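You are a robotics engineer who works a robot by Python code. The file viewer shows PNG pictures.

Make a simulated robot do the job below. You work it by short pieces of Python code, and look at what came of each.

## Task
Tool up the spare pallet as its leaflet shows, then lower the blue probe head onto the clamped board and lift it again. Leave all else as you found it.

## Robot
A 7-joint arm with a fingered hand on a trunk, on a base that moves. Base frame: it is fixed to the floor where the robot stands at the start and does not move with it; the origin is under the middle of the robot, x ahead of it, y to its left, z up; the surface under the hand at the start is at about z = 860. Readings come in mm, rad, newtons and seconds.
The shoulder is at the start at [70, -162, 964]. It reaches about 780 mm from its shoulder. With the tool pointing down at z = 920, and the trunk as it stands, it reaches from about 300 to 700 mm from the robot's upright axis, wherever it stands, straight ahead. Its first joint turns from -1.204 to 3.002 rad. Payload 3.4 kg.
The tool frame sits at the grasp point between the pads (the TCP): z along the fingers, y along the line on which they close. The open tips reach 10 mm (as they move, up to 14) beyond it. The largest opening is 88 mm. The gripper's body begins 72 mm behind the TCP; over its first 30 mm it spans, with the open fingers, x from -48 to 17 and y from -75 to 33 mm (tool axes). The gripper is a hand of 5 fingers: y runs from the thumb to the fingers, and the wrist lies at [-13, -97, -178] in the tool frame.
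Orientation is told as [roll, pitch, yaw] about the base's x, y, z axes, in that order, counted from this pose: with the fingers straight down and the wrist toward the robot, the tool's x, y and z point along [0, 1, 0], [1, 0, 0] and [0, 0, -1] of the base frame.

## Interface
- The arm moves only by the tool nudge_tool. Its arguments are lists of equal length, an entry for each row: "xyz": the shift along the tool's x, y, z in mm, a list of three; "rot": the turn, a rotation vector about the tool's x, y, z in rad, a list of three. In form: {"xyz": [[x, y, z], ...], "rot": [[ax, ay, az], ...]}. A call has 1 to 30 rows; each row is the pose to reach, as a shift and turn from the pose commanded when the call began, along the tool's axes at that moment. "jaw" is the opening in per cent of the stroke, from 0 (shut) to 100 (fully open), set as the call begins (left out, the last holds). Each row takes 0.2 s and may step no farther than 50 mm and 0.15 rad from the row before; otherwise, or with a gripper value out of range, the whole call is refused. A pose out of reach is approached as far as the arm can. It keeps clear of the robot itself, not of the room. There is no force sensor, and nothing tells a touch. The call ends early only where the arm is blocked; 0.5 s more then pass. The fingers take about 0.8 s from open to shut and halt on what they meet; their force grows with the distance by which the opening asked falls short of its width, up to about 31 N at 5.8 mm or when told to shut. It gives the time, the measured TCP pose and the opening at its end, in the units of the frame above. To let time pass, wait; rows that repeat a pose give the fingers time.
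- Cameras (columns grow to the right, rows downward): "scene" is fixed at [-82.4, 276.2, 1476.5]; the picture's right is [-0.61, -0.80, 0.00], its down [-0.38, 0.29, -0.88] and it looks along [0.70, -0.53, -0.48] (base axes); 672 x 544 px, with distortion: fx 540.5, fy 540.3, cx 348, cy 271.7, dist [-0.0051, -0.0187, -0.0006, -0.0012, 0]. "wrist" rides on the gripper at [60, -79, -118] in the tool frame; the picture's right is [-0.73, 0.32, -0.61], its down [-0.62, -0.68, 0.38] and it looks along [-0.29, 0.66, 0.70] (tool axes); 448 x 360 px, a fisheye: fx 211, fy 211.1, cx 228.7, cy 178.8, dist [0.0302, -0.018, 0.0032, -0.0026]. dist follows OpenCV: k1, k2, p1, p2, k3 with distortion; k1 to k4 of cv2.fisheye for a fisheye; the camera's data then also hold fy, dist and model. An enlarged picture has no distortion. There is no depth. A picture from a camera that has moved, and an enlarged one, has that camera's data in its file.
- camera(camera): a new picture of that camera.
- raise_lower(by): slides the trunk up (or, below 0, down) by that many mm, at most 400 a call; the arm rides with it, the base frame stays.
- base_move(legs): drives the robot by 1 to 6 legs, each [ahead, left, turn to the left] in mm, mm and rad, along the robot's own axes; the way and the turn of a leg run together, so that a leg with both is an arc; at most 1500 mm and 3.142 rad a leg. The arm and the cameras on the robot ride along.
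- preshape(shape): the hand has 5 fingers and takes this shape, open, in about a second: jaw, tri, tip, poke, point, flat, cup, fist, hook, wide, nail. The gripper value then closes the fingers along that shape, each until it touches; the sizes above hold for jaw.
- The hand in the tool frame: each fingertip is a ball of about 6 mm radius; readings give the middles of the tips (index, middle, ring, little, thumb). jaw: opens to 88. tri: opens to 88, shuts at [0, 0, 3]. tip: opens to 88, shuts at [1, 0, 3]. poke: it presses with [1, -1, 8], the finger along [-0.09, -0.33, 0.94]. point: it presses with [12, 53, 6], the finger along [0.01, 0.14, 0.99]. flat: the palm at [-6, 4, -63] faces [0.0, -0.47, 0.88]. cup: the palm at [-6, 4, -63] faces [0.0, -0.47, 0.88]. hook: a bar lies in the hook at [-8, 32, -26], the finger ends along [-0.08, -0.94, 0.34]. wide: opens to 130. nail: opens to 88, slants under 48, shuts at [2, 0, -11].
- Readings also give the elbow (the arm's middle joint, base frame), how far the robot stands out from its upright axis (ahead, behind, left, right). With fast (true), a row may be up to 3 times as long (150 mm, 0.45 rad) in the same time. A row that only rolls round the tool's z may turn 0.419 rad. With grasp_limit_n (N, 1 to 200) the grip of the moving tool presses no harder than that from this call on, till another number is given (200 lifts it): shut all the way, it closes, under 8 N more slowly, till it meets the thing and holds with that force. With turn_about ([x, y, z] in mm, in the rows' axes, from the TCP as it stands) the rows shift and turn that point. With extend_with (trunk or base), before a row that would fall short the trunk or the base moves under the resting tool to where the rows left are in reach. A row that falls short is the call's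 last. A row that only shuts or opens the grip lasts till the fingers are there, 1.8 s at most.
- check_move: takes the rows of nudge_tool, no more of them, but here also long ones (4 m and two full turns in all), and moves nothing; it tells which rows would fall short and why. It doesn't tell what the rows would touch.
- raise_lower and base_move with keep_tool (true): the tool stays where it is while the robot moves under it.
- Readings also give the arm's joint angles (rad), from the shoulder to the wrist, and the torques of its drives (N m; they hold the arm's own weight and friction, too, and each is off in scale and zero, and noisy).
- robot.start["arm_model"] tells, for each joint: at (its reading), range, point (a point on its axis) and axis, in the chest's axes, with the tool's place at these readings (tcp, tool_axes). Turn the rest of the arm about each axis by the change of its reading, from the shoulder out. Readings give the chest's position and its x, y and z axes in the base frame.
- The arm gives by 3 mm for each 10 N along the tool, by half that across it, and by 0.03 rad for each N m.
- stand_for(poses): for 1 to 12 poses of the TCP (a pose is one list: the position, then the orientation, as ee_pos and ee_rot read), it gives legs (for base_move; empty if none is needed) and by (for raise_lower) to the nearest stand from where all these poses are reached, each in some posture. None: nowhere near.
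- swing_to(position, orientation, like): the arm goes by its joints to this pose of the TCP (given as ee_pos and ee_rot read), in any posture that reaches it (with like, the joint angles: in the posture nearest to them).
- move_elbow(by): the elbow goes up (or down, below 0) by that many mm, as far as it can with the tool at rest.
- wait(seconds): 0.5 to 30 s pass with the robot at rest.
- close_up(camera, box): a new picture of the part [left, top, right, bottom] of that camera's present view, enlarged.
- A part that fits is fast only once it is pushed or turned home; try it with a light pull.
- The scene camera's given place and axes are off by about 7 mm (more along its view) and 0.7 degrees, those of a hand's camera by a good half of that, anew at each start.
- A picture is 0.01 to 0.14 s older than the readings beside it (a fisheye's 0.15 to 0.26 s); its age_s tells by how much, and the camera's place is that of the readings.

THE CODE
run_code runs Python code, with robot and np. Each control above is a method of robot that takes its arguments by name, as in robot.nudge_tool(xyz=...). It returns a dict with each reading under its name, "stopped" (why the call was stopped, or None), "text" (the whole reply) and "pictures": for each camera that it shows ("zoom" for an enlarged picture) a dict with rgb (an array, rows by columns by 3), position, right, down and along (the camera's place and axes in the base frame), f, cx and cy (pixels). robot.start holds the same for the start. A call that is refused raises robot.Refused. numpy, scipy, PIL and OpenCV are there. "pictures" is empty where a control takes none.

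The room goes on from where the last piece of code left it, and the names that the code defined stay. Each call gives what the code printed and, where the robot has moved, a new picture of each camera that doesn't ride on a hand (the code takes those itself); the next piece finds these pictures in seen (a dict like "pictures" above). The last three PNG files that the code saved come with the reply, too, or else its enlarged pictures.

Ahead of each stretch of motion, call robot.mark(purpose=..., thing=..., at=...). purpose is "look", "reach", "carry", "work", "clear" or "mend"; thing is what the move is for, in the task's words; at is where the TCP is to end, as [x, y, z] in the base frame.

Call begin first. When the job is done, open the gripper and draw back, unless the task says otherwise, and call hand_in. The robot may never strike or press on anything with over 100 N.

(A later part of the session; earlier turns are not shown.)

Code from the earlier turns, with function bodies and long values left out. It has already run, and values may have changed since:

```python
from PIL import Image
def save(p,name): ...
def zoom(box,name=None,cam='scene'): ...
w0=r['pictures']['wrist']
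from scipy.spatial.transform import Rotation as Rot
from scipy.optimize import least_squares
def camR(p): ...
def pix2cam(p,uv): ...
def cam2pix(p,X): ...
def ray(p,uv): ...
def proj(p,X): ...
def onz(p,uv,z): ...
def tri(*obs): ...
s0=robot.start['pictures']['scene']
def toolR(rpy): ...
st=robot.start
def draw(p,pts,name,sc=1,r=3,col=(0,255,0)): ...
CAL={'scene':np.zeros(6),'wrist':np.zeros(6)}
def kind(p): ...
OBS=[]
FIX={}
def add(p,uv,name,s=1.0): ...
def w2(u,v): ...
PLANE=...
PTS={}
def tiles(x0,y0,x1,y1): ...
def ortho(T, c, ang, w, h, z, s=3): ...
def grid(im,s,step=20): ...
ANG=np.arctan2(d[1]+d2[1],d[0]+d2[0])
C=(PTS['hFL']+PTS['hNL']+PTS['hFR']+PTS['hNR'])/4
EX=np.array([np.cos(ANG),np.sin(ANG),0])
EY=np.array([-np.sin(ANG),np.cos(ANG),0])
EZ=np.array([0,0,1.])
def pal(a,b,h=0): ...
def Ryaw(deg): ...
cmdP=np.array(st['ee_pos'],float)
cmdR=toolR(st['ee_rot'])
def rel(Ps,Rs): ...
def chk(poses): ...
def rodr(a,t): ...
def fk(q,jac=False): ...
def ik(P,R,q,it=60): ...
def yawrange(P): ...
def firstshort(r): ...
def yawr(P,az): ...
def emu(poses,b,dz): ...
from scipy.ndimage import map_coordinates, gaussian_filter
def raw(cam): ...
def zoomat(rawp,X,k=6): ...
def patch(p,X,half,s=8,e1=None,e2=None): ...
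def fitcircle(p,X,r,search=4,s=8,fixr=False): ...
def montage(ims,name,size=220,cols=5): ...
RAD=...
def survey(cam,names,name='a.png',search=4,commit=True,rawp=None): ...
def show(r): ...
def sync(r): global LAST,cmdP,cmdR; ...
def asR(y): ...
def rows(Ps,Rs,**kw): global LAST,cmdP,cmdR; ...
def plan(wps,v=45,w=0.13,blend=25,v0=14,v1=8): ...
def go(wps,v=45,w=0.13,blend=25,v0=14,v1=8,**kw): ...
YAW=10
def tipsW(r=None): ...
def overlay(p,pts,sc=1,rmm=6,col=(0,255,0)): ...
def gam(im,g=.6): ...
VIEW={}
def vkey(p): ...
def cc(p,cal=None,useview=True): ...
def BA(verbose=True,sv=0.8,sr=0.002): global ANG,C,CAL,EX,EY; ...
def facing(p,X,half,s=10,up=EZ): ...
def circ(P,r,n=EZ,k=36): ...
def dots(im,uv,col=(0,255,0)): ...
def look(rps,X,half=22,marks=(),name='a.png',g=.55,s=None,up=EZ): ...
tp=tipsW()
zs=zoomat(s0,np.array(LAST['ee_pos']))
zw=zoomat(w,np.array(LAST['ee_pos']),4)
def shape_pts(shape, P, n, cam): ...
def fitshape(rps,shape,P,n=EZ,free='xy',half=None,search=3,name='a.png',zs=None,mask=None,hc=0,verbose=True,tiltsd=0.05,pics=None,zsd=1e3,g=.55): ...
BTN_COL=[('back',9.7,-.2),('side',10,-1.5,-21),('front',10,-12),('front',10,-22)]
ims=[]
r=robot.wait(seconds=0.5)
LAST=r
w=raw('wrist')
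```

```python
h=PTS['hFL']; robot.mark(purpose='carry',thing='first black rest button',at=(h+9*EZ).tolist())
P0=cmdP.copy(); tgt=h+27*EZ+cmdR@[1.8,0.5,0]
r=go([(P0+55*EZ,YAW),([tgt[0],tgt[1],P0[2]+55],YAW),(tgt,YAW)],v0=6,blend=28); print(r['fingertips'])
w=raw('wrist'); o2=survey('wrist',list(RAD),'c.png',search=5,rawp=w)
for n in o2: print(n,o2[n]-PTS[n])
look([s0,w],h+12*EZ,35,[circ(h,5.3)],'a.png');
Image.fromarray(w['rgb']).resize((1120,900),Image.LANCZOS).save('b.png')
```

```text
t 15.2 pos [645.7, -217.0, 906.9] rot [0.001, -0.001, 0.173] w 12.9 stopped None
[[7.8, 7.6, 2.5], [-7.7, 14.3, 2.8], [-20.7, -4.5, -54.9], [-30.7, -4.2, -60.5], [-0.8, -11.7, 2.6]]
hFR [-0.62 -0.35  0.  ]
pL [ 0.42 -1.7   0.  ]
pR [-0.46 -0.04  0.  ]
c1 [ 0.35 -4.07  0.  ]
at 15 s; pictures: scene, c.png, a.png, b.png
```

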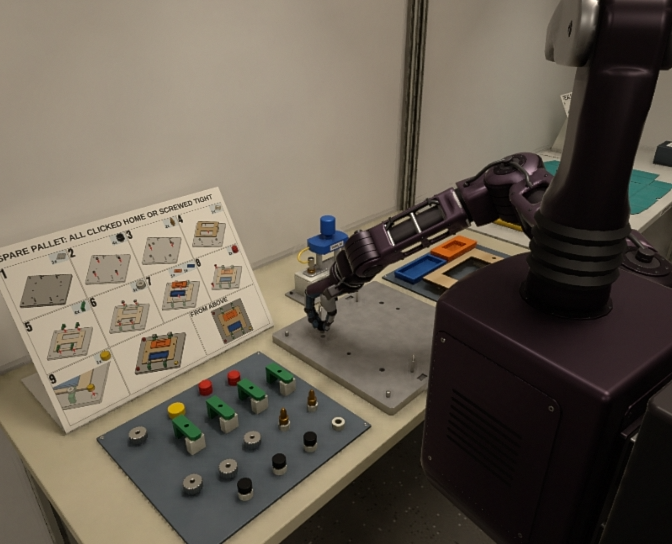

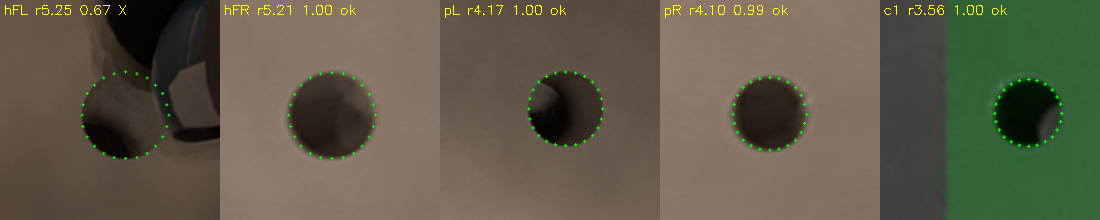

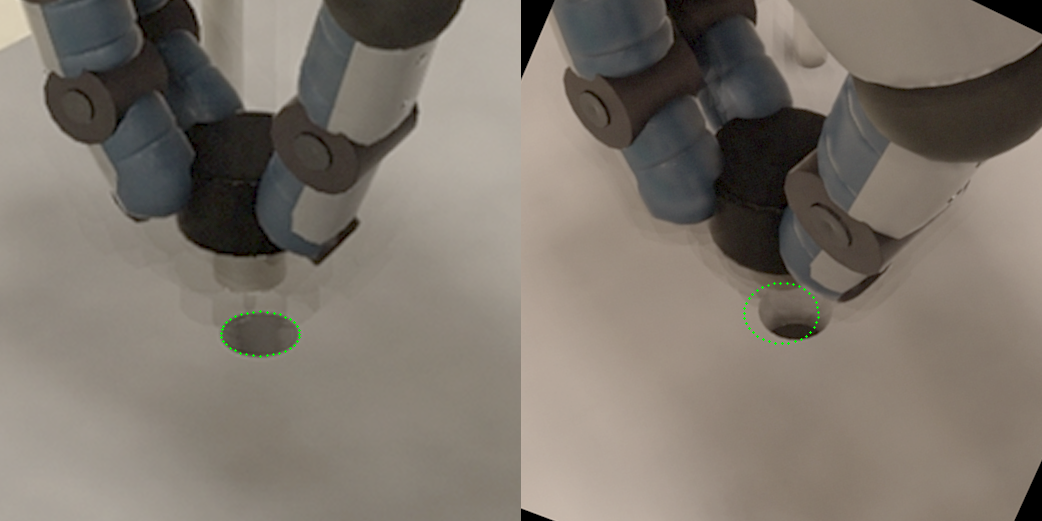

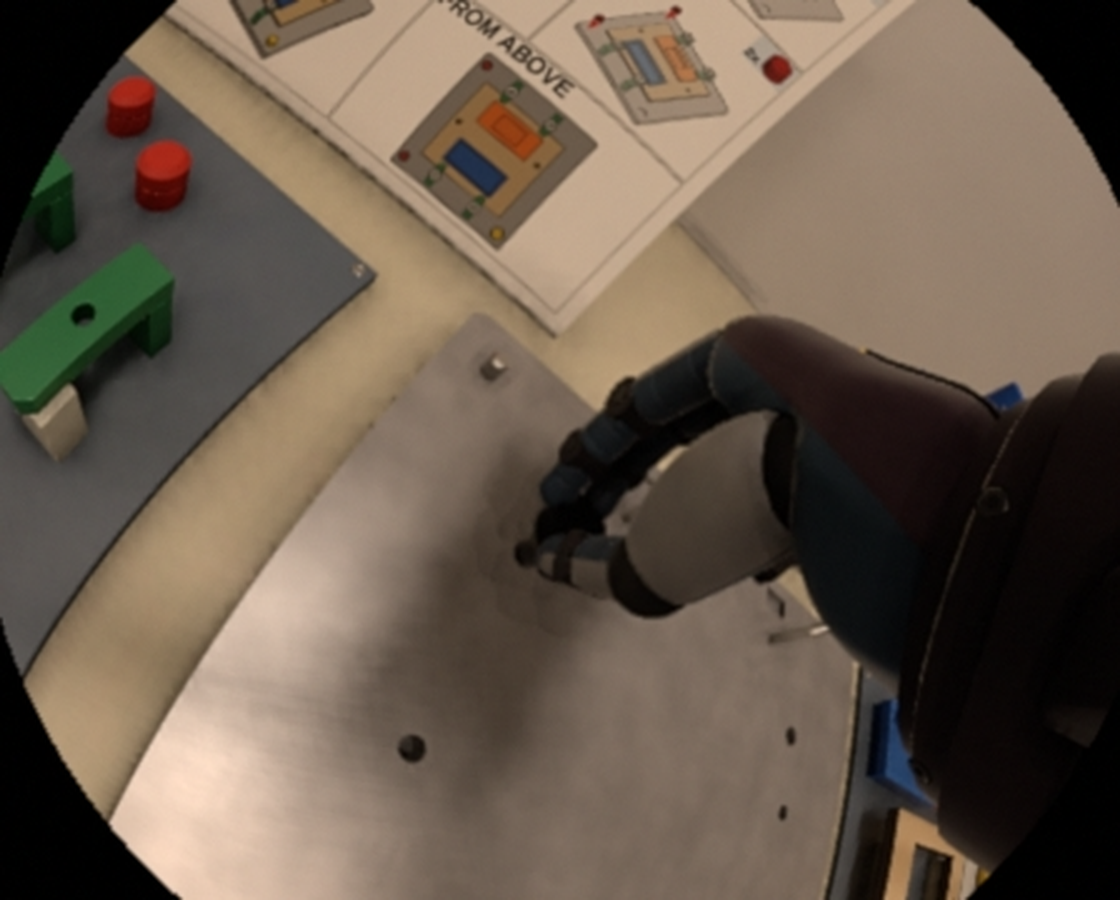

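```python
p=zoomat(w,PTS['hFL']); X,rr,inl,vis=fitcircle(p,PTS['hFL'],5.25,4,fixr=True); add(p,proj(cc(p),X)[0],'hFL',1.5)
BA(1,sv=1.5,sr=.003)
RAD.update({k:5.25 for k in('hFL','hFR','hNL','hNR','bdL','bdR')});RAD.update(pL=4.18,pR=4.18,tag=13.2,c1=3.6,c2=3.6,c3=3.6,c4=3.6)
h=PTS['hFL']
def toolpose(wp):
    v=VIEW.get(vkey(wp),np.zeros(6)); Rv=Rot.from_rotvec(v[3:]).as_matrix(); o=np.array(wp['position'])
    return Rv@(np.array(LAST['ee_pos'])-o)+o+v[:3], Rv@toolR(LAST['ee_rot'])
TP,TR=toolpose(w); print(TP,h)
Pb=TP+TR@[-4,1.3,-1]
look([s0,w],Pb-10*EZ,22,[circ(Pb,9.5),circ(Pb-11.2*EZ,10),circ(Pb-20*EZ,5),circ(h,5.25)],'a.png',g=.45,s=15);
```

```text
scene [ 0.7  -7.02  5.15] [ 1.04 -0.05 -0.69]
wrist [-3.64  4.67 -4.49] [-0.34 -0.05 -0.2 ]
sd wrist [0.52 0.74 1.38] [0.21 0.15 0.2 ] C [ 587.3  -318.95  877.99] 9.733298401113649 149.8015919327588 176.04128181358166
view [ 350.9  -60.4 1008.6] [-0.61 -1.48 -0.63] [-0.22  0.16  0.56]
view [ 365.9  -74.5 1103.4] [ 0.6  -0.25 -0.29] [-0.35 -0.42 -4.5 ]
view [ 443.6 -103.8 1233.4] [-0.04 -0.66 -0.79] [-1.86 -0.32  1.34]
view [ 443.7 -107.  1232.3] [0.1  1.43 0.48] [ 0.69 -0.3  -0.18]
view [ 557.8 -172.7 1025.6] [-0.25  1.19  1.15] [1.16 0.59 0.55]
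[ 645.4  -215.63  907.95] [ 646.33 -219.49  877.99]
at 15 s; pictures: a.png
```

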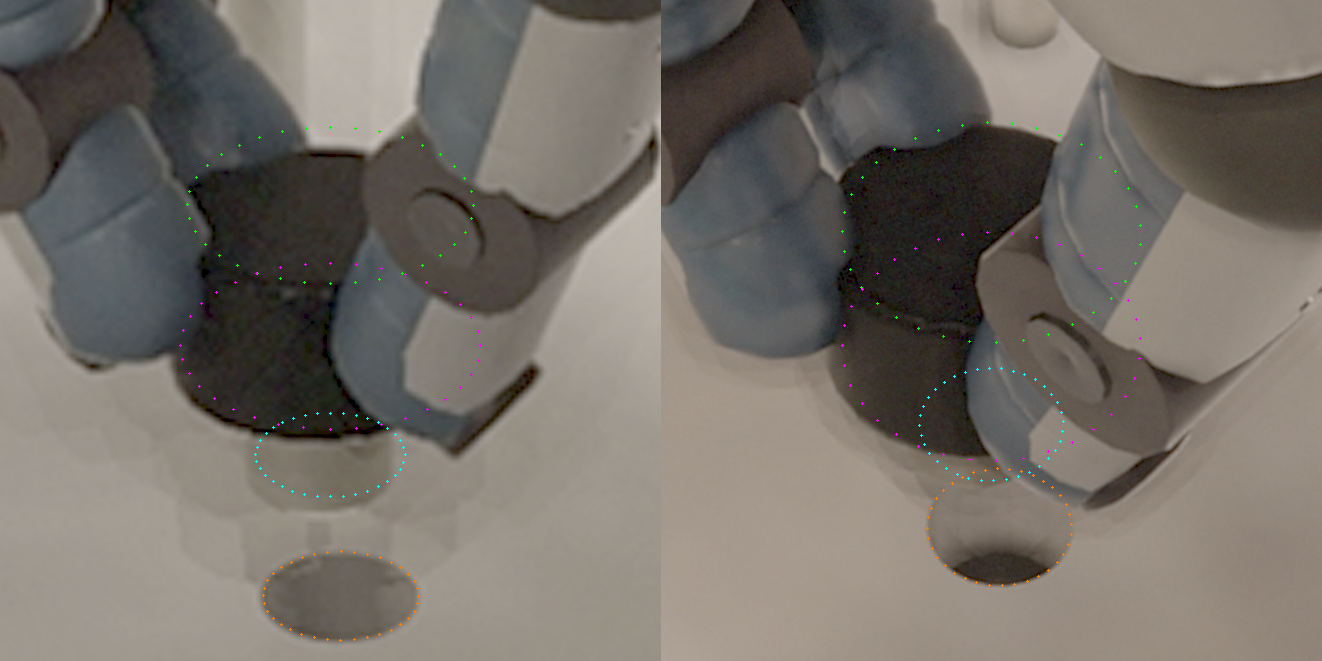

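```python
from scipy.ndimage import binary_dilation
def fingermask(p,im,to):
    f=gaussian_filter(im.astype(float),(1.5,1.5,0)); blue=(f[...,2]-f[...,0])>4
    return ~binary_dilation(blue,iterations=6)
BTN=[('back',9.7,-.2),('side',10,-1.5,-10.5),('front',9.8,-11.6,85),('side',4.9,-18,-20),('front',4.7,-21,80)]
for free in ('xyz','xyzt'):
    P,n=fitshape([s0,w],BTN,Pb,free=free,hc=-10,mask=fingermask,search=2,name='a.png' if free=='xyz' else 'b.png',g=.45)
    print(P,n,fitshape.q,'tool',TR.T@(P-TP),'stem-hole',P-21*n-h)
```

```text
[ 648.51 -218.97  907.85] [0. 0. 1.] [0.47, 0.27] tool [-3.83  2.48  0.09] stem-hole [2.18 0.52 8.86]
[ 648.77 -219.    907.72] [0.01 0.01 1.  ] [0.43, 0.31] tool [-3.91  2.73  0.22] stem-hole [2.14 0.38 8.74]
at 15 s; pictures: a.png, b.png
```

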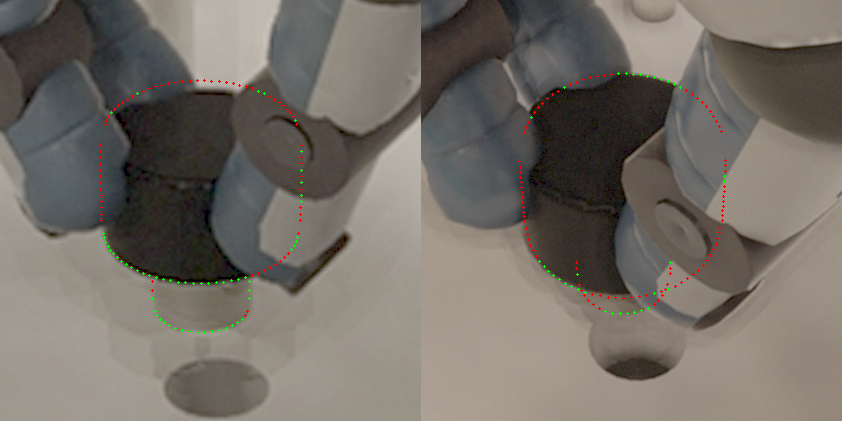

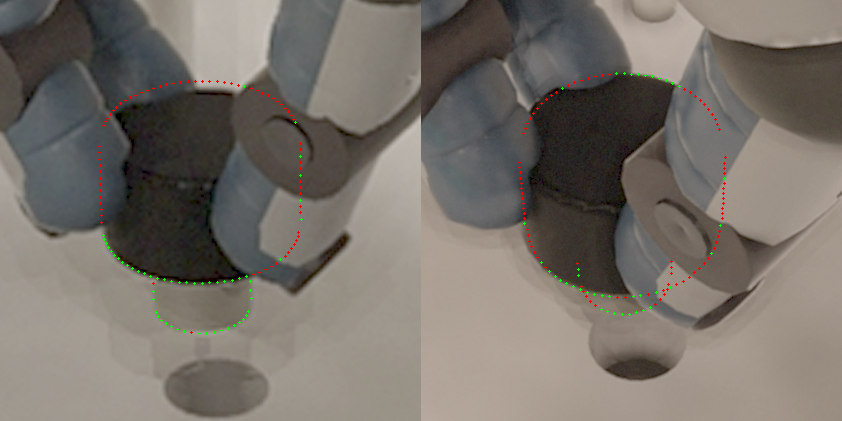

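```python
def pickfit(rps,Xc,s,half,picks,P,n=EZ,tiltsd=.2,extra=None,zsd=1e3):
    # picks: (view, kind, r, h, [(u,v)...]) in look() patch pixels; kind 'c' circle or 's' side line
    rays=[];nn=int(half*s)
    for j,k,r,hh,uvs in picks:
        o=cc(rps[j])['position'];d=Xc-o;d/=np.linalg.norm(d);e1=np.cross(d,EZ);e1/=np.linalg.norm(e1);e2=np.cross(d,e1)
        for u,v in uvs:
            Q=Xc+((u-j*(2*nn+1)-nn)*e1+(v-nn)*e2)/s; D=(Q-o)/np.linalg.norm(Q-o); rays.append((o,D,k,r,hh))
    P0=np.array(P,float)
    def res(x):
        n=np.array([x[3],x[4],1]);n/=np.linalg.norm(n);out=[]
        for o,D,k,r,hh in rays:
            if hh is None: hh=x[5]
            if k=='c':
                Q=circ(x[:3]+hh*n,r,n,360)-o; dist=np.linalg.norm(np.cross(Q,D),axis=1).min()
                c0=x[:3]+hh*n; I=o+D*((c0-o)@n)/(D@n); out.append(dist*np.sign(np.linalg.norm(I-c0)-r))
            else:
                m=np.cross(D,n);m/=np.linalg.norm(m);out.append(abs((x[:3]-o)@m)-r)
        return np.r_[np.array(out)/.12,x[3:5]/tiltsd,(x[5]+21)/3,(x[2]-P0[2])/zsd]
    so=least_squares(res,np.r_[P,n[0],n[1],-21],loss='soft_l1',diff_step=None,x_scale=[1,1,1,.05,.05,1]);x=so.x
    n=np.array([x[3],x[4],1]);print('res',so.fun[:-4]*.12,'h',x[5]);return x[:3],n/np.linalg.norm(n)
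picks=[(0,'c',9.6,-.1,[(310,150),(335,150),(360,154)]),(0,'c',9.7,-.4,[(230,272),(290,285)]),
(0,'c',9.8,-11.6,[(176,365),(185,388),(210,412),(250,430),(300,437),(350,436),(385,428)]),
(0,'c',4.7,None,[(270,495),(320,510),(370,500)]),(0,'s',4.95,0,[(249,455),(393,455)]),
(1,'c',9.6,-.1,[(990,125),(1020,129),(1052,141),(845,185),(860,160)]),(1,'c',9.7,-.4,[(860,297),(900,322),(950,333)]),
(1,'c',9.8,-11.6,[(828,370),(840,405),(870,432),(920,450),(980,457)])]
P,n=pickfit([s0,w],Pb-10*EZ,15,22,picks,P)
print(P,n,np.degrees(np.arccos(n[2])),'tool',TR.T@(P-TP),TR.T@n,'stem-hole',P-21*n-h)
look([s0,w],Pb-10*EZ,22,[circ(P,9.6,n),circ(P-11.6*n,9.8,n),circ(P-21*n,4.7,n),circ(h,5.25)],'a.png',g=.45,s=15);
```

```text
res [-0.21 -0.19 -0.31 -0.16 -0.05 -0.27 -0.41 -0.18  0.08  0.09  0.16  0.05 -0.28  0.06  0.08 -0.18 -0.08  0.51  0.46  0.24  0.18  0.66  0.05  0.1  -0.08  0.59
  0.64  0.4  -0.08 -0.19] h -19.946956679445893
[ 649.23 -219.41  907.3 ] [ 0.09 -0.04  1.  ] 5.598671080335173 tool [-4.39  3.12  0.64] [-0.05  0.08 -1.  ] stem-hole [1.02 0.9  8.41]
at 15 s; pictures: a.png
```

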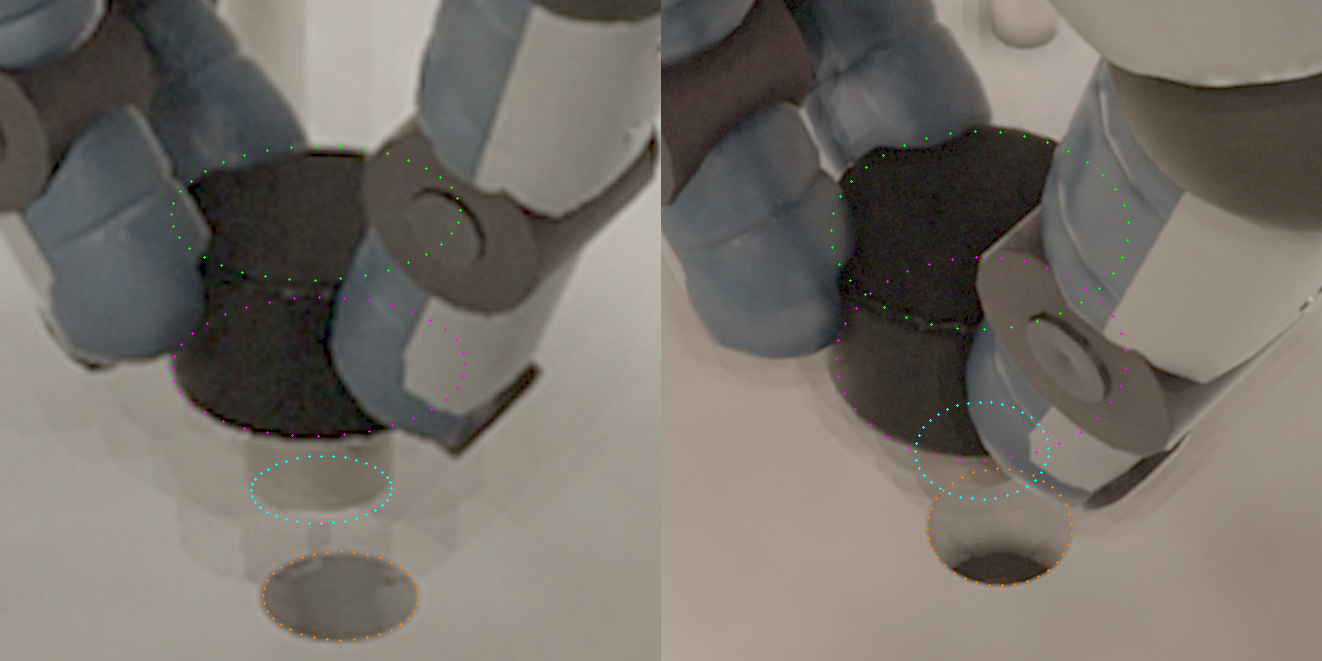

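```python
old=look([s0,w],Pb-10*EZ,22,[],None,g=.45,s=15)
r=robot.wait(seconds=0.5); LAST=r; show(r); print(r['fingertips'])
w2_=raw('wrist'); print(w2_['position'],w['position'])
VIEW[vkey(w2_)]=np.r_[np.array(w['position'])+VIEW[vkey(w)][:3]-w2_['position'], (Rot.from_rotvec(VIEW[vkey(w)][3:])*Rot.from_matrix(camR(w)@camR(w2_).T)).as_rotvec()]
look([s0,w2_],Pb-10*EZ,22,[circ(P,9.6,n),circ(P-11.6*n,9.8,n),circ(P-20*n,4.7,n),circ(h,5.25)],'a.png',g=.45,s=15);
```

```text
t 15.7 pos [645.5, -217.1, 907.0] rot [0.003, -0.001, 0.173] w 11.2 stopped None
[[7.7, 7.4, 2.7], [-7.7, 14.3, 2.8], [-20.7, -4.5, -54.9], [-30.7, -4.2, -60.5], [-0.8, -11.7, 2.6]]
[ 557.6 -172.7 1025.7] [ 557.8 -172.7 1025.6]
at 16 s; pictures: scene, a.png
```

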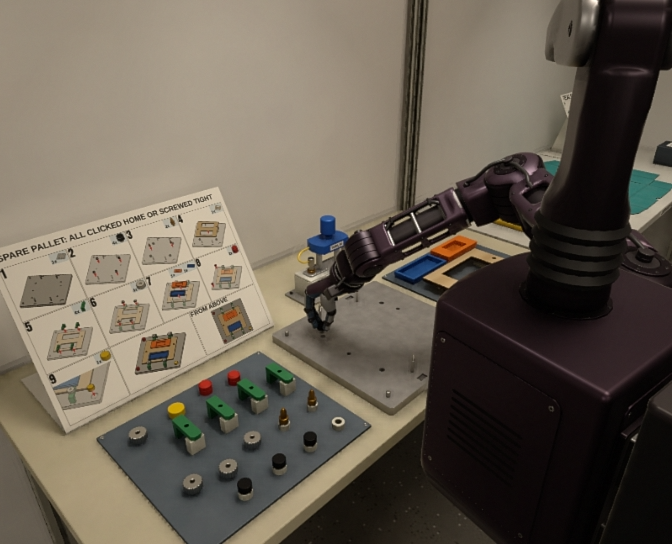

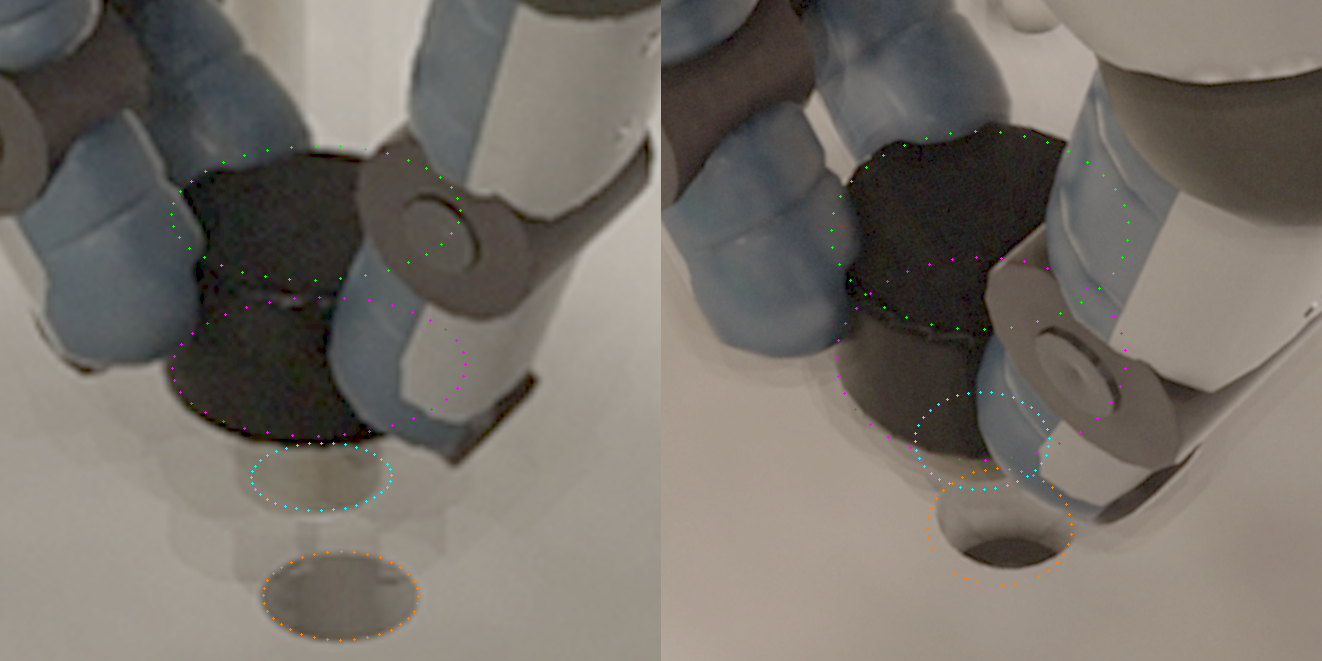

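```python
import inspect
LOOSE={(365.9,-74.5,1103.4),(350.9,-60.4,1008.6),(557.8,-172.7,1025.6)}
def BA(verbose=True,sv=0.5,sr=0.0015):
    global CAL,C,ANG,EX,EY
    names=sorted({o[2] for o in OBS}); idx={n:i for i,n in enumerate(names)}
    views=list(dict.fromkeys(vkey(o[0]) for o in OBS if kind(o[0])=='wrist')); vi={v:i for i,v in enumerate(views)}; nv=len(views)
    lo=np.array([6. if v in LOOSE else 1. for v in views])[:,None]
    X0=[PTS[n] if n in PTS else FIX[n][0] if n in FIX else onz(cc([o for o in OBS if o[2]==n][0][0]),[o for o in OBS if o[2]==n][0][1],870) for n in names]
    D=np.array([pix2cam(o[0],o[1])[0] for o in OBS]); Rs=np.array([camR(o[0]) for o in OBS]); Ps=np.array([o[0]['position'] for o in OBS],float)
    ks=np.array([kind(o[0])=='wrist' for o in OBS]).astype(int); ii=np.array([idx[o[2]] for o in OBS]); sg=np.array([o[3]/o[0]['f'] for o in OBS])
    vv=np.array([vi[vkey(o[0])] if kind(o[0])=='wrist' else nv for o in OBS])
    E1=np.cross(D,[0,1,0]);E1/=np.linalg.norm(E1,axis=1,keepdims=True);E2=np.cross(D,E1); n0=12+6*nv
    def res(x,raw=False):
        c=x[:12].reshape(2,6); V=np.r_[x[12:n0].reshape(-1,6),np.zeros((1,6))]; X=x[n0:].reshape(-1,3)
        Rc=Rot.from_rotvec(c[:,3:]).as_matrix(); Rv=Rot.from_rotvec(V[:,3:]).as_matrix()
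        v=np.einsum('nji,nj->ni',Rv[vv],X[ii]-Ps-V[vv,:3])
        v=np.einsum('nji,nj->ni',Rs,v)-c[ks,:3]; v=np.einsum('nji,nj->ni',Rc[ks],v); L=np.linalg.norm(v,axis=1)
        e=np.c_[(v*E1).sum(1),(v*E2).sum(1)]
        if raw: return e
        r=[(e/(L*sg)[:,None]).ravel(),c[0,:3]/8,c[0,3:]/.015,c[1,:3]/4,c[1,3:]/.008,(V[:nv,:3]/sv/lo).ravel(),(V[:nv,3:]/sr/lo**.6).ravel()]
        for n,(P,s,*vk) in FIX.items():
            if n in idx:
                if vk and vk[0] in vi:
                    j=vi[vk[0]]; P=Rv[j]@(P-np.array(vk[0]))+np.array(vk[0])+V[j,:3]
                r.append((X[idx[n]]-P)/s)
        for g in PLANE:
            z=np.array([X[idx[n],2] for n in g if n in idx])
            if len(z)>1: r.append((z-z.mean())/.05)
        return np.concatenate(r)
    s=least_squares(res,np.r_[CAL['scene'],CAL['wrist'],np.ravel([VIEW.get(v,np.zeros(6)) for v in views]),np.ravel(X0)],loss='soft_l1',f_scale=2,x_scale='jac')
    CAL={'scene':s.x[:6],'wrist':s.x[6:12]}
    for v in views: VIEW[v]=s.x[12+6*vi[v]:18+6*vi[v]]
    for n in names: PTS[n]=s.x[n0+3*idx[n]:n0+3+3*idx[n]]
    d=PTS['hFL']-PTS['hNL']+PTS['hFR']-PTS['hNR'];d2=PTS['hFL']-PTS['hFR']+PTS['hNL']-PTS['hNR']
    ANG=(np.arctan2(d[1],d[0])+np.arctan2(-d2[0],d2[1]))/2; C=(PTS['hFL']+PTS['hNL']+PTS['hFR']+PTS['hNR'])/4
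    EX=np.array([np.cos(ANG),np.sin(ANG),0]);EY=np.array([-np.sin(ANG),np.cos(ANG),0])
    if verbose:
        cov=np.linalg.pinv(s.jac.T@s.jac); sd=np.sqrt(np.diag(cov))
        for k in CAL: print(k,CAL[k][:3],np.degrees(CAL[k][3:]))
        print('sd wrist',sd[6:9],np.degrees(sd[9:12]),'C',C,np.degrees(ANG),np.linalg.norm(d)/2,np.linalg.norm(d2)/2)
        for v in views[-8:]: print('view',np.array(v),VIEW[v][:3],VIEW[v][3:]*1000)
        e=res(s.x,True)
        if verbose>1:
            for n in names: print(n,PTS[n],'sd',sd[n0+3*idx[n]:n0+3+3*idx[n]],'res',[round(float(np.linalg.norm(e[j])),1) for j in range(len(OBS)) if OBS[j][2]==n])
# scene sightings of fingertips during settling are less sure
OBS[:]=[(o[0],o[1],o[2],o[3]*2.5 if (o[2][:2] in('t1','t2') and kind(o[0])=='scene') else o[3]) for o in OBS]
w=w2_; VIEW.pop(vkey(w))
o2=survey('wrist',list(RAD),'c.png',search=4,rawp=w)
if 'hFL' not in o2:
    p=zoomat(w,PTS['hFL']); X,rr,inl,vis=fitcircle(p,PTS['hFL'],5.25,3,fixr=True); add(p,proj(cc(p),X)[0],'hFL',1.5)
BA(1)
h=PTS['hFL'];TP,TR=toolpose(w); print(TP,h)
BTN=[('back',9.6,-.1),('side',10,-1.5,-10.5),('front',9.8,-11.6,85),('side',4.95,-17,-19),('front',4.7,-20,80)]
P,n=fitshape([s0,w],BTN,TP+TR@[-4,2,0],free='xyzt',hc=-10,mask=fingermask,search=2,name='a.png',g=.45,tiltsd=.3)
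print(P,n,fitshape.q,'tool',TR.T@(P-TP),'stem-hole',P-20*n-h)
```

```text
scene [-0.58 -6.38  6.25] [ 1.08  0.07 -0.59]
wrist [-3.87  4.56 -2.94] [-0.38  0.06 -0.1 ]
sd wrist [0.5  0.64 1.43] [0.17 0.13 0.19] C [ 588.25 -320.78  877.05] 9.559319718205023 150.0543427431018 176.3008402165127
view [ 443.7 -107.  1232.3] [-0.02  0.58  0.67] [ 0.57 -0.52 -0.71]
view [ 443.6 -103.8 1233.4] [ 0.05 -1.26 -0.44] [-2.29  0.05  0.56]
view [ 365.9  -74.5 1103.4] [ 0.96 -1.11  0.08] [-0.45  0.86 -5.09]
view [ 350.9  -60.4 1008.6] [-0.46 -2.51 -0.62] [0.04 0.02 0.49]
view [ 557.8 -172.7 1025.6] [-0.1  -0.34  1.51] [1.11 1.19 0.27]
view [ 557.6 -172.7 1025.7] [-0.06  0.44 -0.2 ] [1.03 0.24 0.1 ]
[ 645.41 -216.53  906.74] [ 647.61 -221.4   877.05]
[ 648.8  -220.3   907.03] [ 0.03 -0.06  1.  ] [0.58, 0.48] tool [-4.3   2.68 -0.3 ] stem-hole [ 0.63  2.27 10.01]
at 16 s; pictures: c.png, a.png
```

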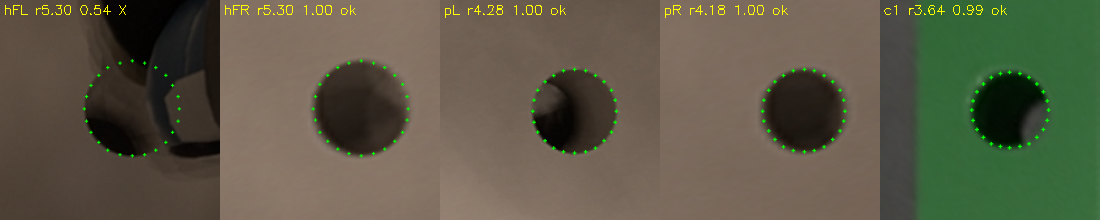

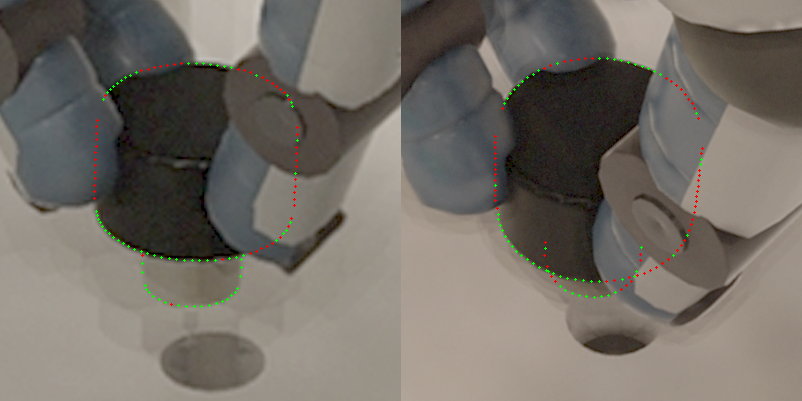

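```python
def rotto(a,b):
    c=np.cross(a,b);s=np.linalg.norm(c)
    return np.eye(3) if s<1e-9 else Rot.from_rotvec(c/s*np.arctan2(s,a@b)).as_matrix()
def aligned(Pref,n,target,gain=1.):
    dR=Rot.from_rotvec(Rot.from_matrix(rotto(n,EZ)).as_rotvec()*gain).as_matrix()
    return cmdP+(target+dR@(TP-Pref)-TP), dR@cmdR
def settle(t=.5):
    global LAST
    LAST=robot.wait(seconds=t); return LAST
def pnp(wp,names,search=3,show_=None,extra={}):
    # refine this wrist view's pose against known round features
    ob=[];ims=[]
    for nme in names:
        p=zoomat(wp,PTS[nme])
        if p is None: continue
        X,r_,inl,vis=fitcircle(p,PTS[nme],RAD[nme],search,fixr=nme in extra)
        ok=inl>extra.get(nme,.75) and abs(r_-RAD[nme])<.3
        ims.append((vis,f'{nme} r{r_:.2f} {inl:.2f} {"ok" if ok else "X"}'))
        if ok: ob.append((nme,p,proj(cc(p),X)[0]))
    if show_ and ims: montage(ims,show_)
    if not ob: print('pnp: none'); return ob
    k=vkey(wp)
    def res(v):
        VIEW[k]=v; o=[]
        for nme,p,uv in ob:
            oo,d=ray(cc(p),uv); o+=list(np.cross(PTS[nme]-oo,d[0])/.12)
        return np.r_[o,v[:3]/.6,v[3:]/.0015]
    so=least_squares(res,np.zeros(6),x_scale=[1,1,1,.002,.002,.002],loss='soft_l1',f_scale=2); res(so.x)
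    print('pnp',[o[0] for o in ob],so.x[:3],so.x[3:]*1000,'rms',round(float(np.sqrt(np.mean(so.fun[:-6]**2))*.12),2))
    return ob
inh=(TR.T@(P-TP),TR.T@n)
Pn,Rn=aligned(P-20*n,n,h+2.5*EZ)
print(cmdP,Pn)
r=go([(Pn,Rn)],v=4,v0=4,v1=3); settle(); show(LAST); print(LAST['fingertips'])
w=raw('wrist'); pnp(w,['hFL','hFR','pL','pR','c1'])
TP,TR=toolpose(w)
P,n=fitshape([s0,w],BTN,TP+TR@inh[0],TR@inh[1],free='xyzt',hc=-10,mask=fingermask,search=2,name='a.png',g=.45,tiltsd=.3)
print(P,n,fitshape.q,'tool',TR.T@(P-TP),'stem-hole',P-20*n-h, 'TP-cmd',TP-cmdP)
```

```text
[ 646.   -216.49  905.92] [ 644.82 -217.61  898.14]
t 16.9 pos [643.0, -218.1, 898.2] rot [-0.061, -0.019, 0.174] w 11.4 stopped None
t 17.4 pos [643.0, -218.3, 898.1] rot [-0.061, -0.019, 0.174] w 11.4 stopped None
[[7.7, 7.4, 2.7], [-8.5, 14.0, 2.4], [-20.7, -4.5, -54.9], [-30.7, -4.2, -60.5], [0.0, -11.8, 1.6]]
pnp ['hFR', 'pL', 'pR', 'c1'] [ 0.07  1.39 -0.48] [ 0.6  -0.25  1.17] rms 0.02
[ 645.7  -220.96  899.38] [-0.01  0.02  1.  ] [0.5, 0.41] tool [-4.7   1.81 -1.45] stem-hole [-1.62  0.05  2.33] TP-cmd [-1.67  0.88 -0.52]
at 17 s; pictures: scene, a.png
```

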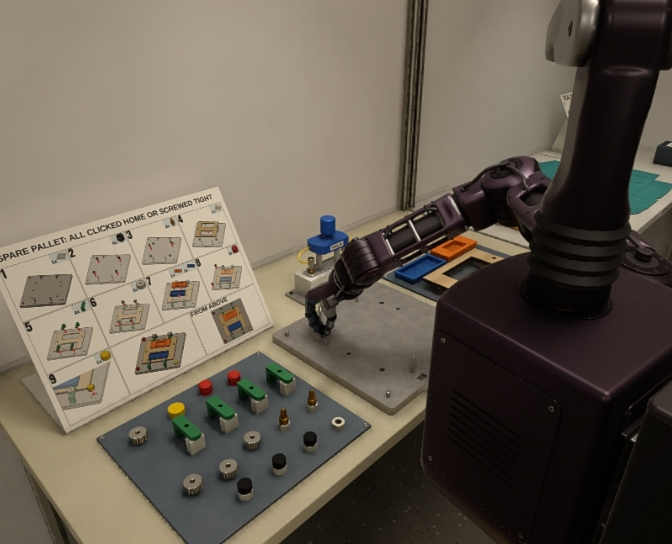

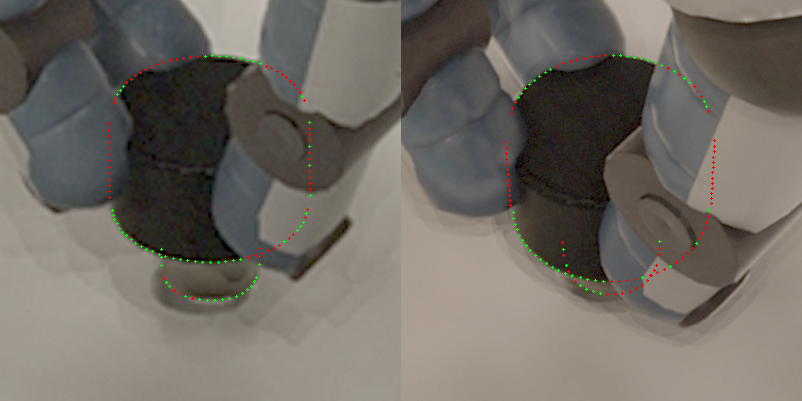

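```python
inh=(TR.T@(P-TP),TR.T@n)
P1=cmdP+[1.3,0.15,0]
r=rows([P1-0.5*EZ,P1-2.5*EZ,P1-5*EZ],[cmdR]*3); settle(); show(LAST); print(LAST['fingertips'])
w=raw('wrist'); pnp(w,['hFR','pL','pR','c1'])
TP,TR=toolpose(w)
HEAD=BTN[:3]
P,n=fitshape([s0,w],HEAD,TP+TR@inh[0],TR@inh[1],free='xyzt',hc=-10,mask=fingermask,search=2.5,name='a.png',g=.45,tiltsd=.3)
print(P,n,fitshape.q,'tool',TR.T@(P-TP),'stem-hole',P-20*n-h, 'TP-cmd',TP-cmdP)
```

```text
t 18.8 pos [644.7, -216.8, 893.5] rot [-0.062, -0.017, 0.175] w 11.4 stopped None
[[7.7, 7.4, 2.7], [-8.5, 14.0, 2.4], [-20.7, -4.5, -54.9], [-30.7, -4.2, -60.5], [0.0, -11.8, 1.6]]
pnp ['hFR', 'pL', 'pR', 'c1'] [ 1.18 -1.18 -1.07] [-1.34 -0.79  0.54] rms 0.02
[ 647.17 -220.88  893.94] [0.   0.02 1.  ] [0.47, 0.47] tool [-3.04  0.69 -1.17] stem-hole [-0.47  0.12 -3.11] TP-cmd [-0.13 -0.63 -0.56]
at 19 s; pictures: scene, a.png
```

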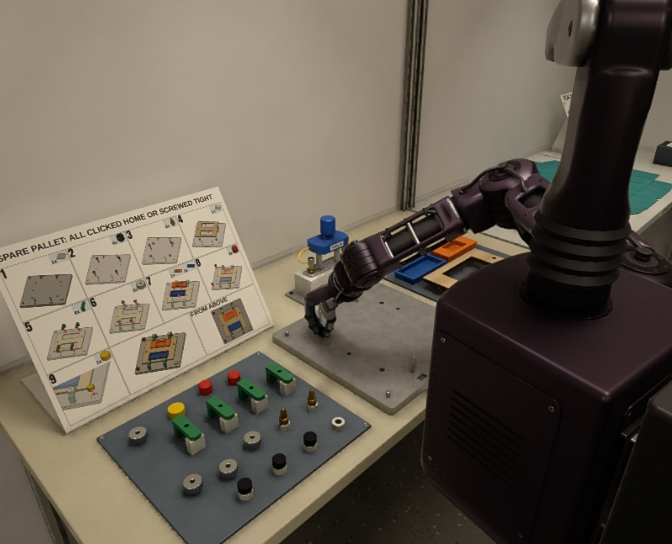

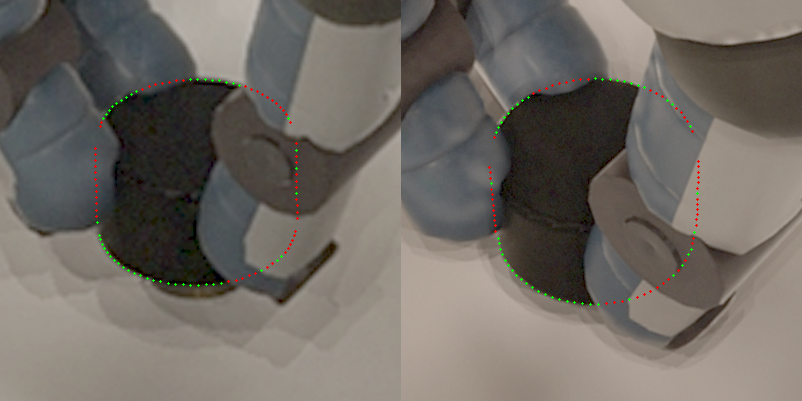

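```python
MPOS=np.array([60,-79,-118.]); MR=toolR(st['ee_rot']).T@camR(w0); print(MR.T)
MLOG=[]
def toolpose(wp):
    v=VIEW.get(vkey(wp),np.zeros(6)); Rc=Rot.from_rotvec(v[3:]).as_matrix()@camR(wp); R=Rc@MR.T
    return np.array(wp['position'])+v[:3]-R@MPOS, R
def wview():
    wp=raw('wrist'); R=toolR(LAST['ee_rot']); MLOG.append(np.r_[R.T@(np.array(wp['position'])-LAST['ee_pos']),Rot.from_matrix(MR.T@R.T@camR(wp)).as_rotvec()*1000]); return wp
TP,TR=toolpose(w); inh=(TR.T@(P-TP),TR.T@n); print(inh,TP-cmdP)
robot.mark(purpose='work',thing='first black rest button',at=(cmdP-5*EZ).tolist())
P1=cmdP+[0.3,0,0]; tq0=np.array(LAST['joint torques'])
r=rows([P1-3*EZ,P1-6*EZ,P1-9*EZ],[cmdR]*3); settle(); show(LAST); print(LAST['fingertips'],np.array(LAST['joint torques'])-tq0)
w=wview(); pnp(w,['hFR','pL','pR','c1'])
TP,TR=toolpose(w)
P,n=fitshape([s0,w],HEAD,h+13*EZ,EZ,free='xyzt',hc=-10,mask=fingermask,search=2.5,name='a.png',g=.45,tiltsd=.3)
print(P,n,fitshape.q,'tool',TR.T@(P-TP),'top-hole',P-h, 'TP-cmd',TP-cmdP)
```

```text
[[-0.73  0.32 -0.61]
 [-0.62 -0.68  0.38]
 [-0.29  0.66  0.7 ]]
(array([-2.98,  1.69, -0.09]), array([-0.04,  0.02, -1.  ])) [-1.12 -0.8   0.51]
t 20.4 pos [645.2, -217.0, 887.4] rot [-0.062, -0.019, 0.176] w 11.2 stopped None
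[[5.9, 7.8, 3.0], [-9.1, 13.2, 3.8], [-20.7, -4.5, -54.9], [-30.7, -4.2, -60.5], [0.5, -10.4, 2.2]] [-2.14  0.49 -1.08  0.29  0.06 -0.11  0.02]
pnp ['hFR', 'pL', 'pR', 'c1'] [ 1.22 -1.39 -0.81] [-1.44 -0.7  -0.96] rms 0.02
[ 648.22 -221.31  888.91] [ 0.03 -0.01  1.  ] [0.46, 0.41] tool [-4.6   1.88 -0.51] top-hole [ 0.61  0.08 11.85] TP-cmd [-0.84  0.31  3.95]
at 20 s; pictures: scene, a.png
```

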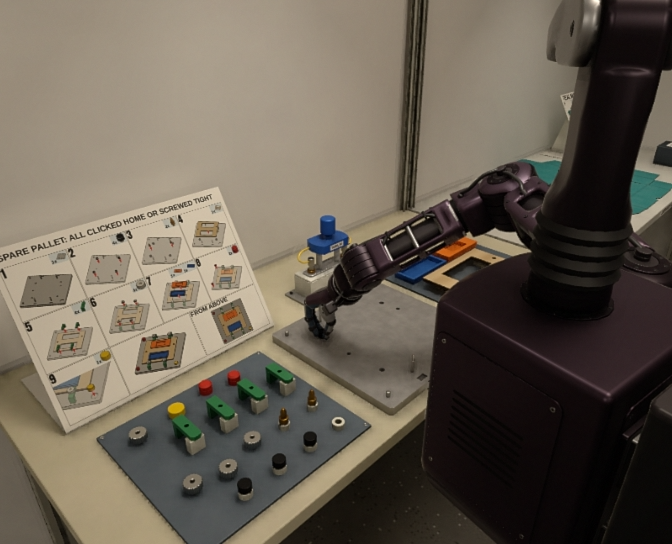

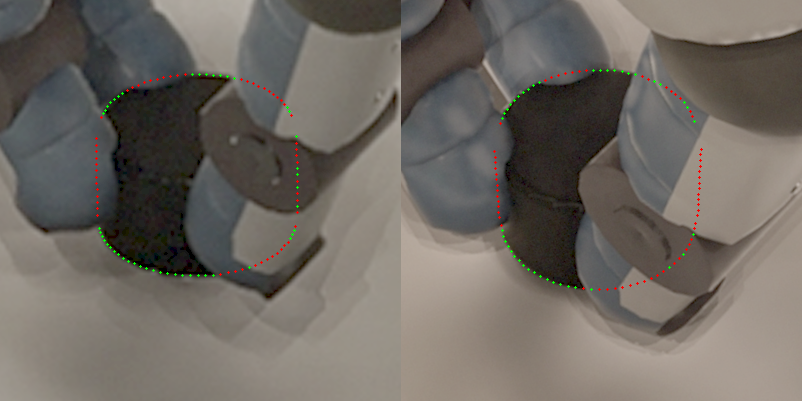

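```python
Pseat=P.copy(); tq0=np.array(LAST['joint torques'])
P1=cmdP.copy()
r=rows([P1+3.5*EZ,P1+6.5*EZ],[cmdR]*2,grasp_limit_n=6); settle(); show(LAST); print(LAST['fingertips'],np.array(LAST['joint torques'])-tq0)
w=wview(); pnp(w,['hFR','pL','pR','c1'])
TP,TR=toolpose(w)
P,n=fitshape([s0,w],HEAD,h+13*EZ,EZ,free='xyzt',hc=-10,mask=fingermask,search=2.5,name='a.png',g=.45,tiltsd=.3)
print(P,n,fitshape.q,'tool',TR.T@(P-TP),'top-hole',P-h, 'TP-cmd',TP-cmdP)
```

```text
t 21.7 pos [644.8, -217.6, 891.3] rot [-0.062, -0.017, 0.175] w 14.1 stopped None
[[7.4, 9.3, 2.5], [-8.4, 13.8, 3.4], [-20.9, -4.0, -53.5], [-31.3, -5.0, -59.5], [-0.1, -13.3, 2.8]] [ 1.65 -0.42  1.12 -0.01  0.01  0.17  0.  ]
pnp ['hFR', 'pL', 'pR', 'c1'] [ 0.67 -0.71 -0.57] [-1.82 -0.63  0.51] rms 0.02
[ 647.39 -221.14  891.44] [0.01 0.01 1.  ] [0.5, 0.47] tool [-4.18  1.83  0.44] top-hole [-0.22  0.25 14.39] TP-cmd [-1.57  0.13  0.96]
at 22 s; pictures: scene, a.png
```

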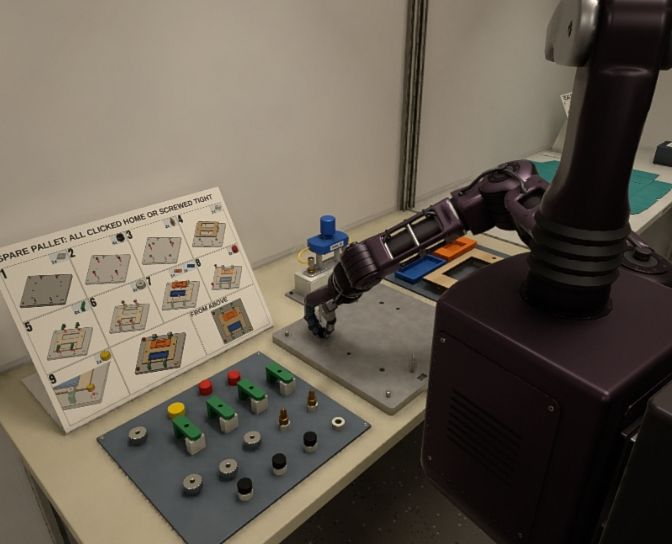

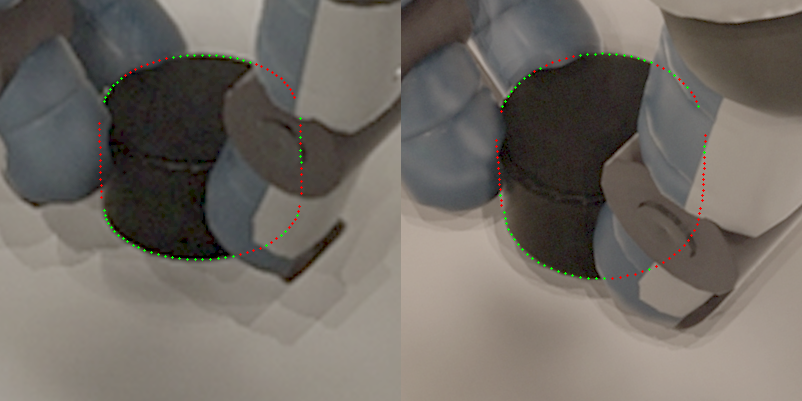

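```python
def force(r=None,ref=None):
    r=LAST if r is None else r
    _,_,J=fk(np.array(r['joint angles']),True); J=J.copy();J[3:]/=200;J[:3]/=1000
    dt=np.array(r['joint torques'])-np.array(ref['joint torques'])
    W=np.array([1,1,1,1,3,3,3.]); F=np.linalg.lstsq((J[:3].T)*W[:,None],dt*W,rcond=None)[0]
    return F   # force the hand exerts, chest axes
ref=LAST; P1=cmdP+[0.3,0,0]
r=rows([P1,P1-3*EZ,P1-6*EZ,P1-9*EZ,P1-11.5*EZ],[cmdR]*5,grasp_limit_n=200); settle(); show(LAST); print(LAST['fingertips'],force(ref=ref))
w=wview(); pnp(w,['hFR','pL','pR','c1'])
TP,TR=toolpose(w)
P,n=fitshape([s0,w],HEAD,h+12*EZ,EZ,free='xyzt',hc=-10,mask=fingermask,search=2.5,name='a.png',g=.45,tiltsd=.3)
print(P,n,fitshape.q,'tool',TR.T@(P-TP),'top-hole',P-h, 'TP-cmd',TP-cmdP)
```

```text
t 23.9 pos [650.6, -214.7, 884.7] rot [-0.063, -0.028, 0.18] w 2.9 stopped None
[[5.6, -0.2, 0.8], [-8.0, 6.4, 0.9], [-20.4, -3.8, -55.5], [-31.3, -5.0, -59.5], [0.3, 13.3, -7.6]] [-13.4   -4.23  -5.65]
pnp ['hFR', 'pL', 'pR', 'c1'] [-0.66  0.96 -0.23] [ 0.53  0.05 -0.08] rms 0.02
[ 645.7  -223.23  890.1 ] [-0.12 -0.12  0.99] [0.61, 0.58] tool [-7.95 -6.42 -5.06] top-hole [-1.91 -1.84 13.05] TP-cmd [4.07 2.91 5.6 ]
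at 24 s; pictures: scene, a.png
```

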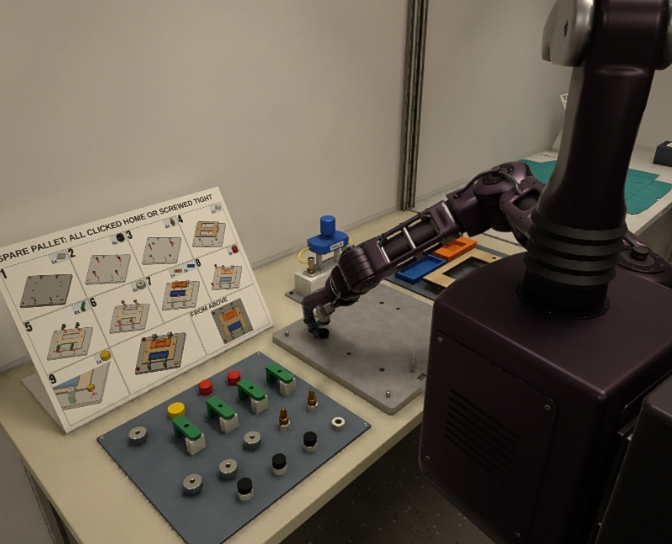

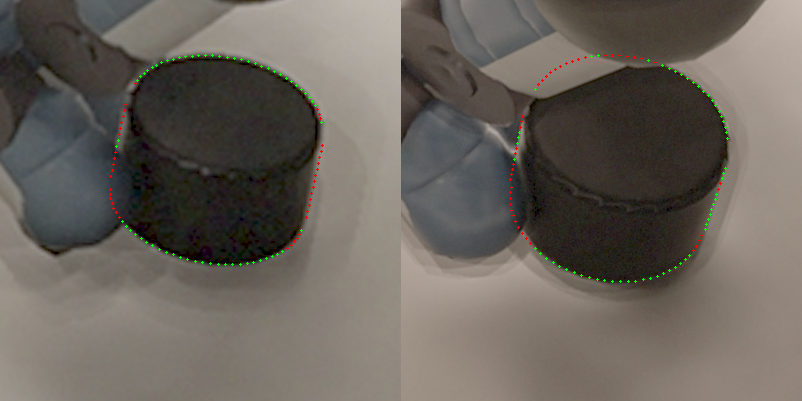

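```python
robot.mark(purpose='mend',thing='first black rest button',at=(h+32*EZ).tolist())
P1=TP+TR@[1,1.5,0]+1.5*EZ
r=rows([P1,P1+2*EZ+TR@[0.5,1,0],P1+9*EZ+TR@[0.5,2,0],P1+19*EZ+TR@[0.5,2,0]],[cmdR]*4,grasp_limit_n=3); settle(); show(LAST); print(LAST['fingertips'],force(ref=ref))
w=wview(); pnp(w,['hFR','pL','pR','c1'])
TP,TR=toolpose(w)
P,n=fitshape([s0,w],HEAD,h+12*EZ,EZ,free='xyzt',hc=-10,mask=fingermask,search=2.5,name='a.png',g=.45,tiltsd=.3)
print(P,n,fitshape.q,'tool',TR.T@(P-TP),'top-hole',P-h, 'TP-cmd',TP-cmdP)
look([s0,w],h+20*EZ,40,[],'b.png');
```

```text
t 25.7 pos [651.9, -211.5, 905.3] rot [-0.06, -0.019, 0.174] w 1.0 stopped None
[[7.8, 2.4, 2.8], [-8.1, 5.0, 2.0], [-20.6, -5.1, -52.1], [-31.0, -5.9, -57.6], [0.6, 8.1, -3.5]] [ 1.25  0.08 -0.59]
pnp ['hFR', 'pL', 'pR', 'c1'] [ 1.1   0.45 -0.58] [-0.01 -0.87  1.01] rms 0.02
[ 647.62 -221.98  888.76] [ 0.03 -0.02  1.  ] [0.78, 0.8] tool [-8.38 -7.44 17.85] top-hole [ 0.   -0.58 11.71] TP-cmd [-1.    1.01  0.98]
at 26 s; pictures: scene, a.png, b.png
```

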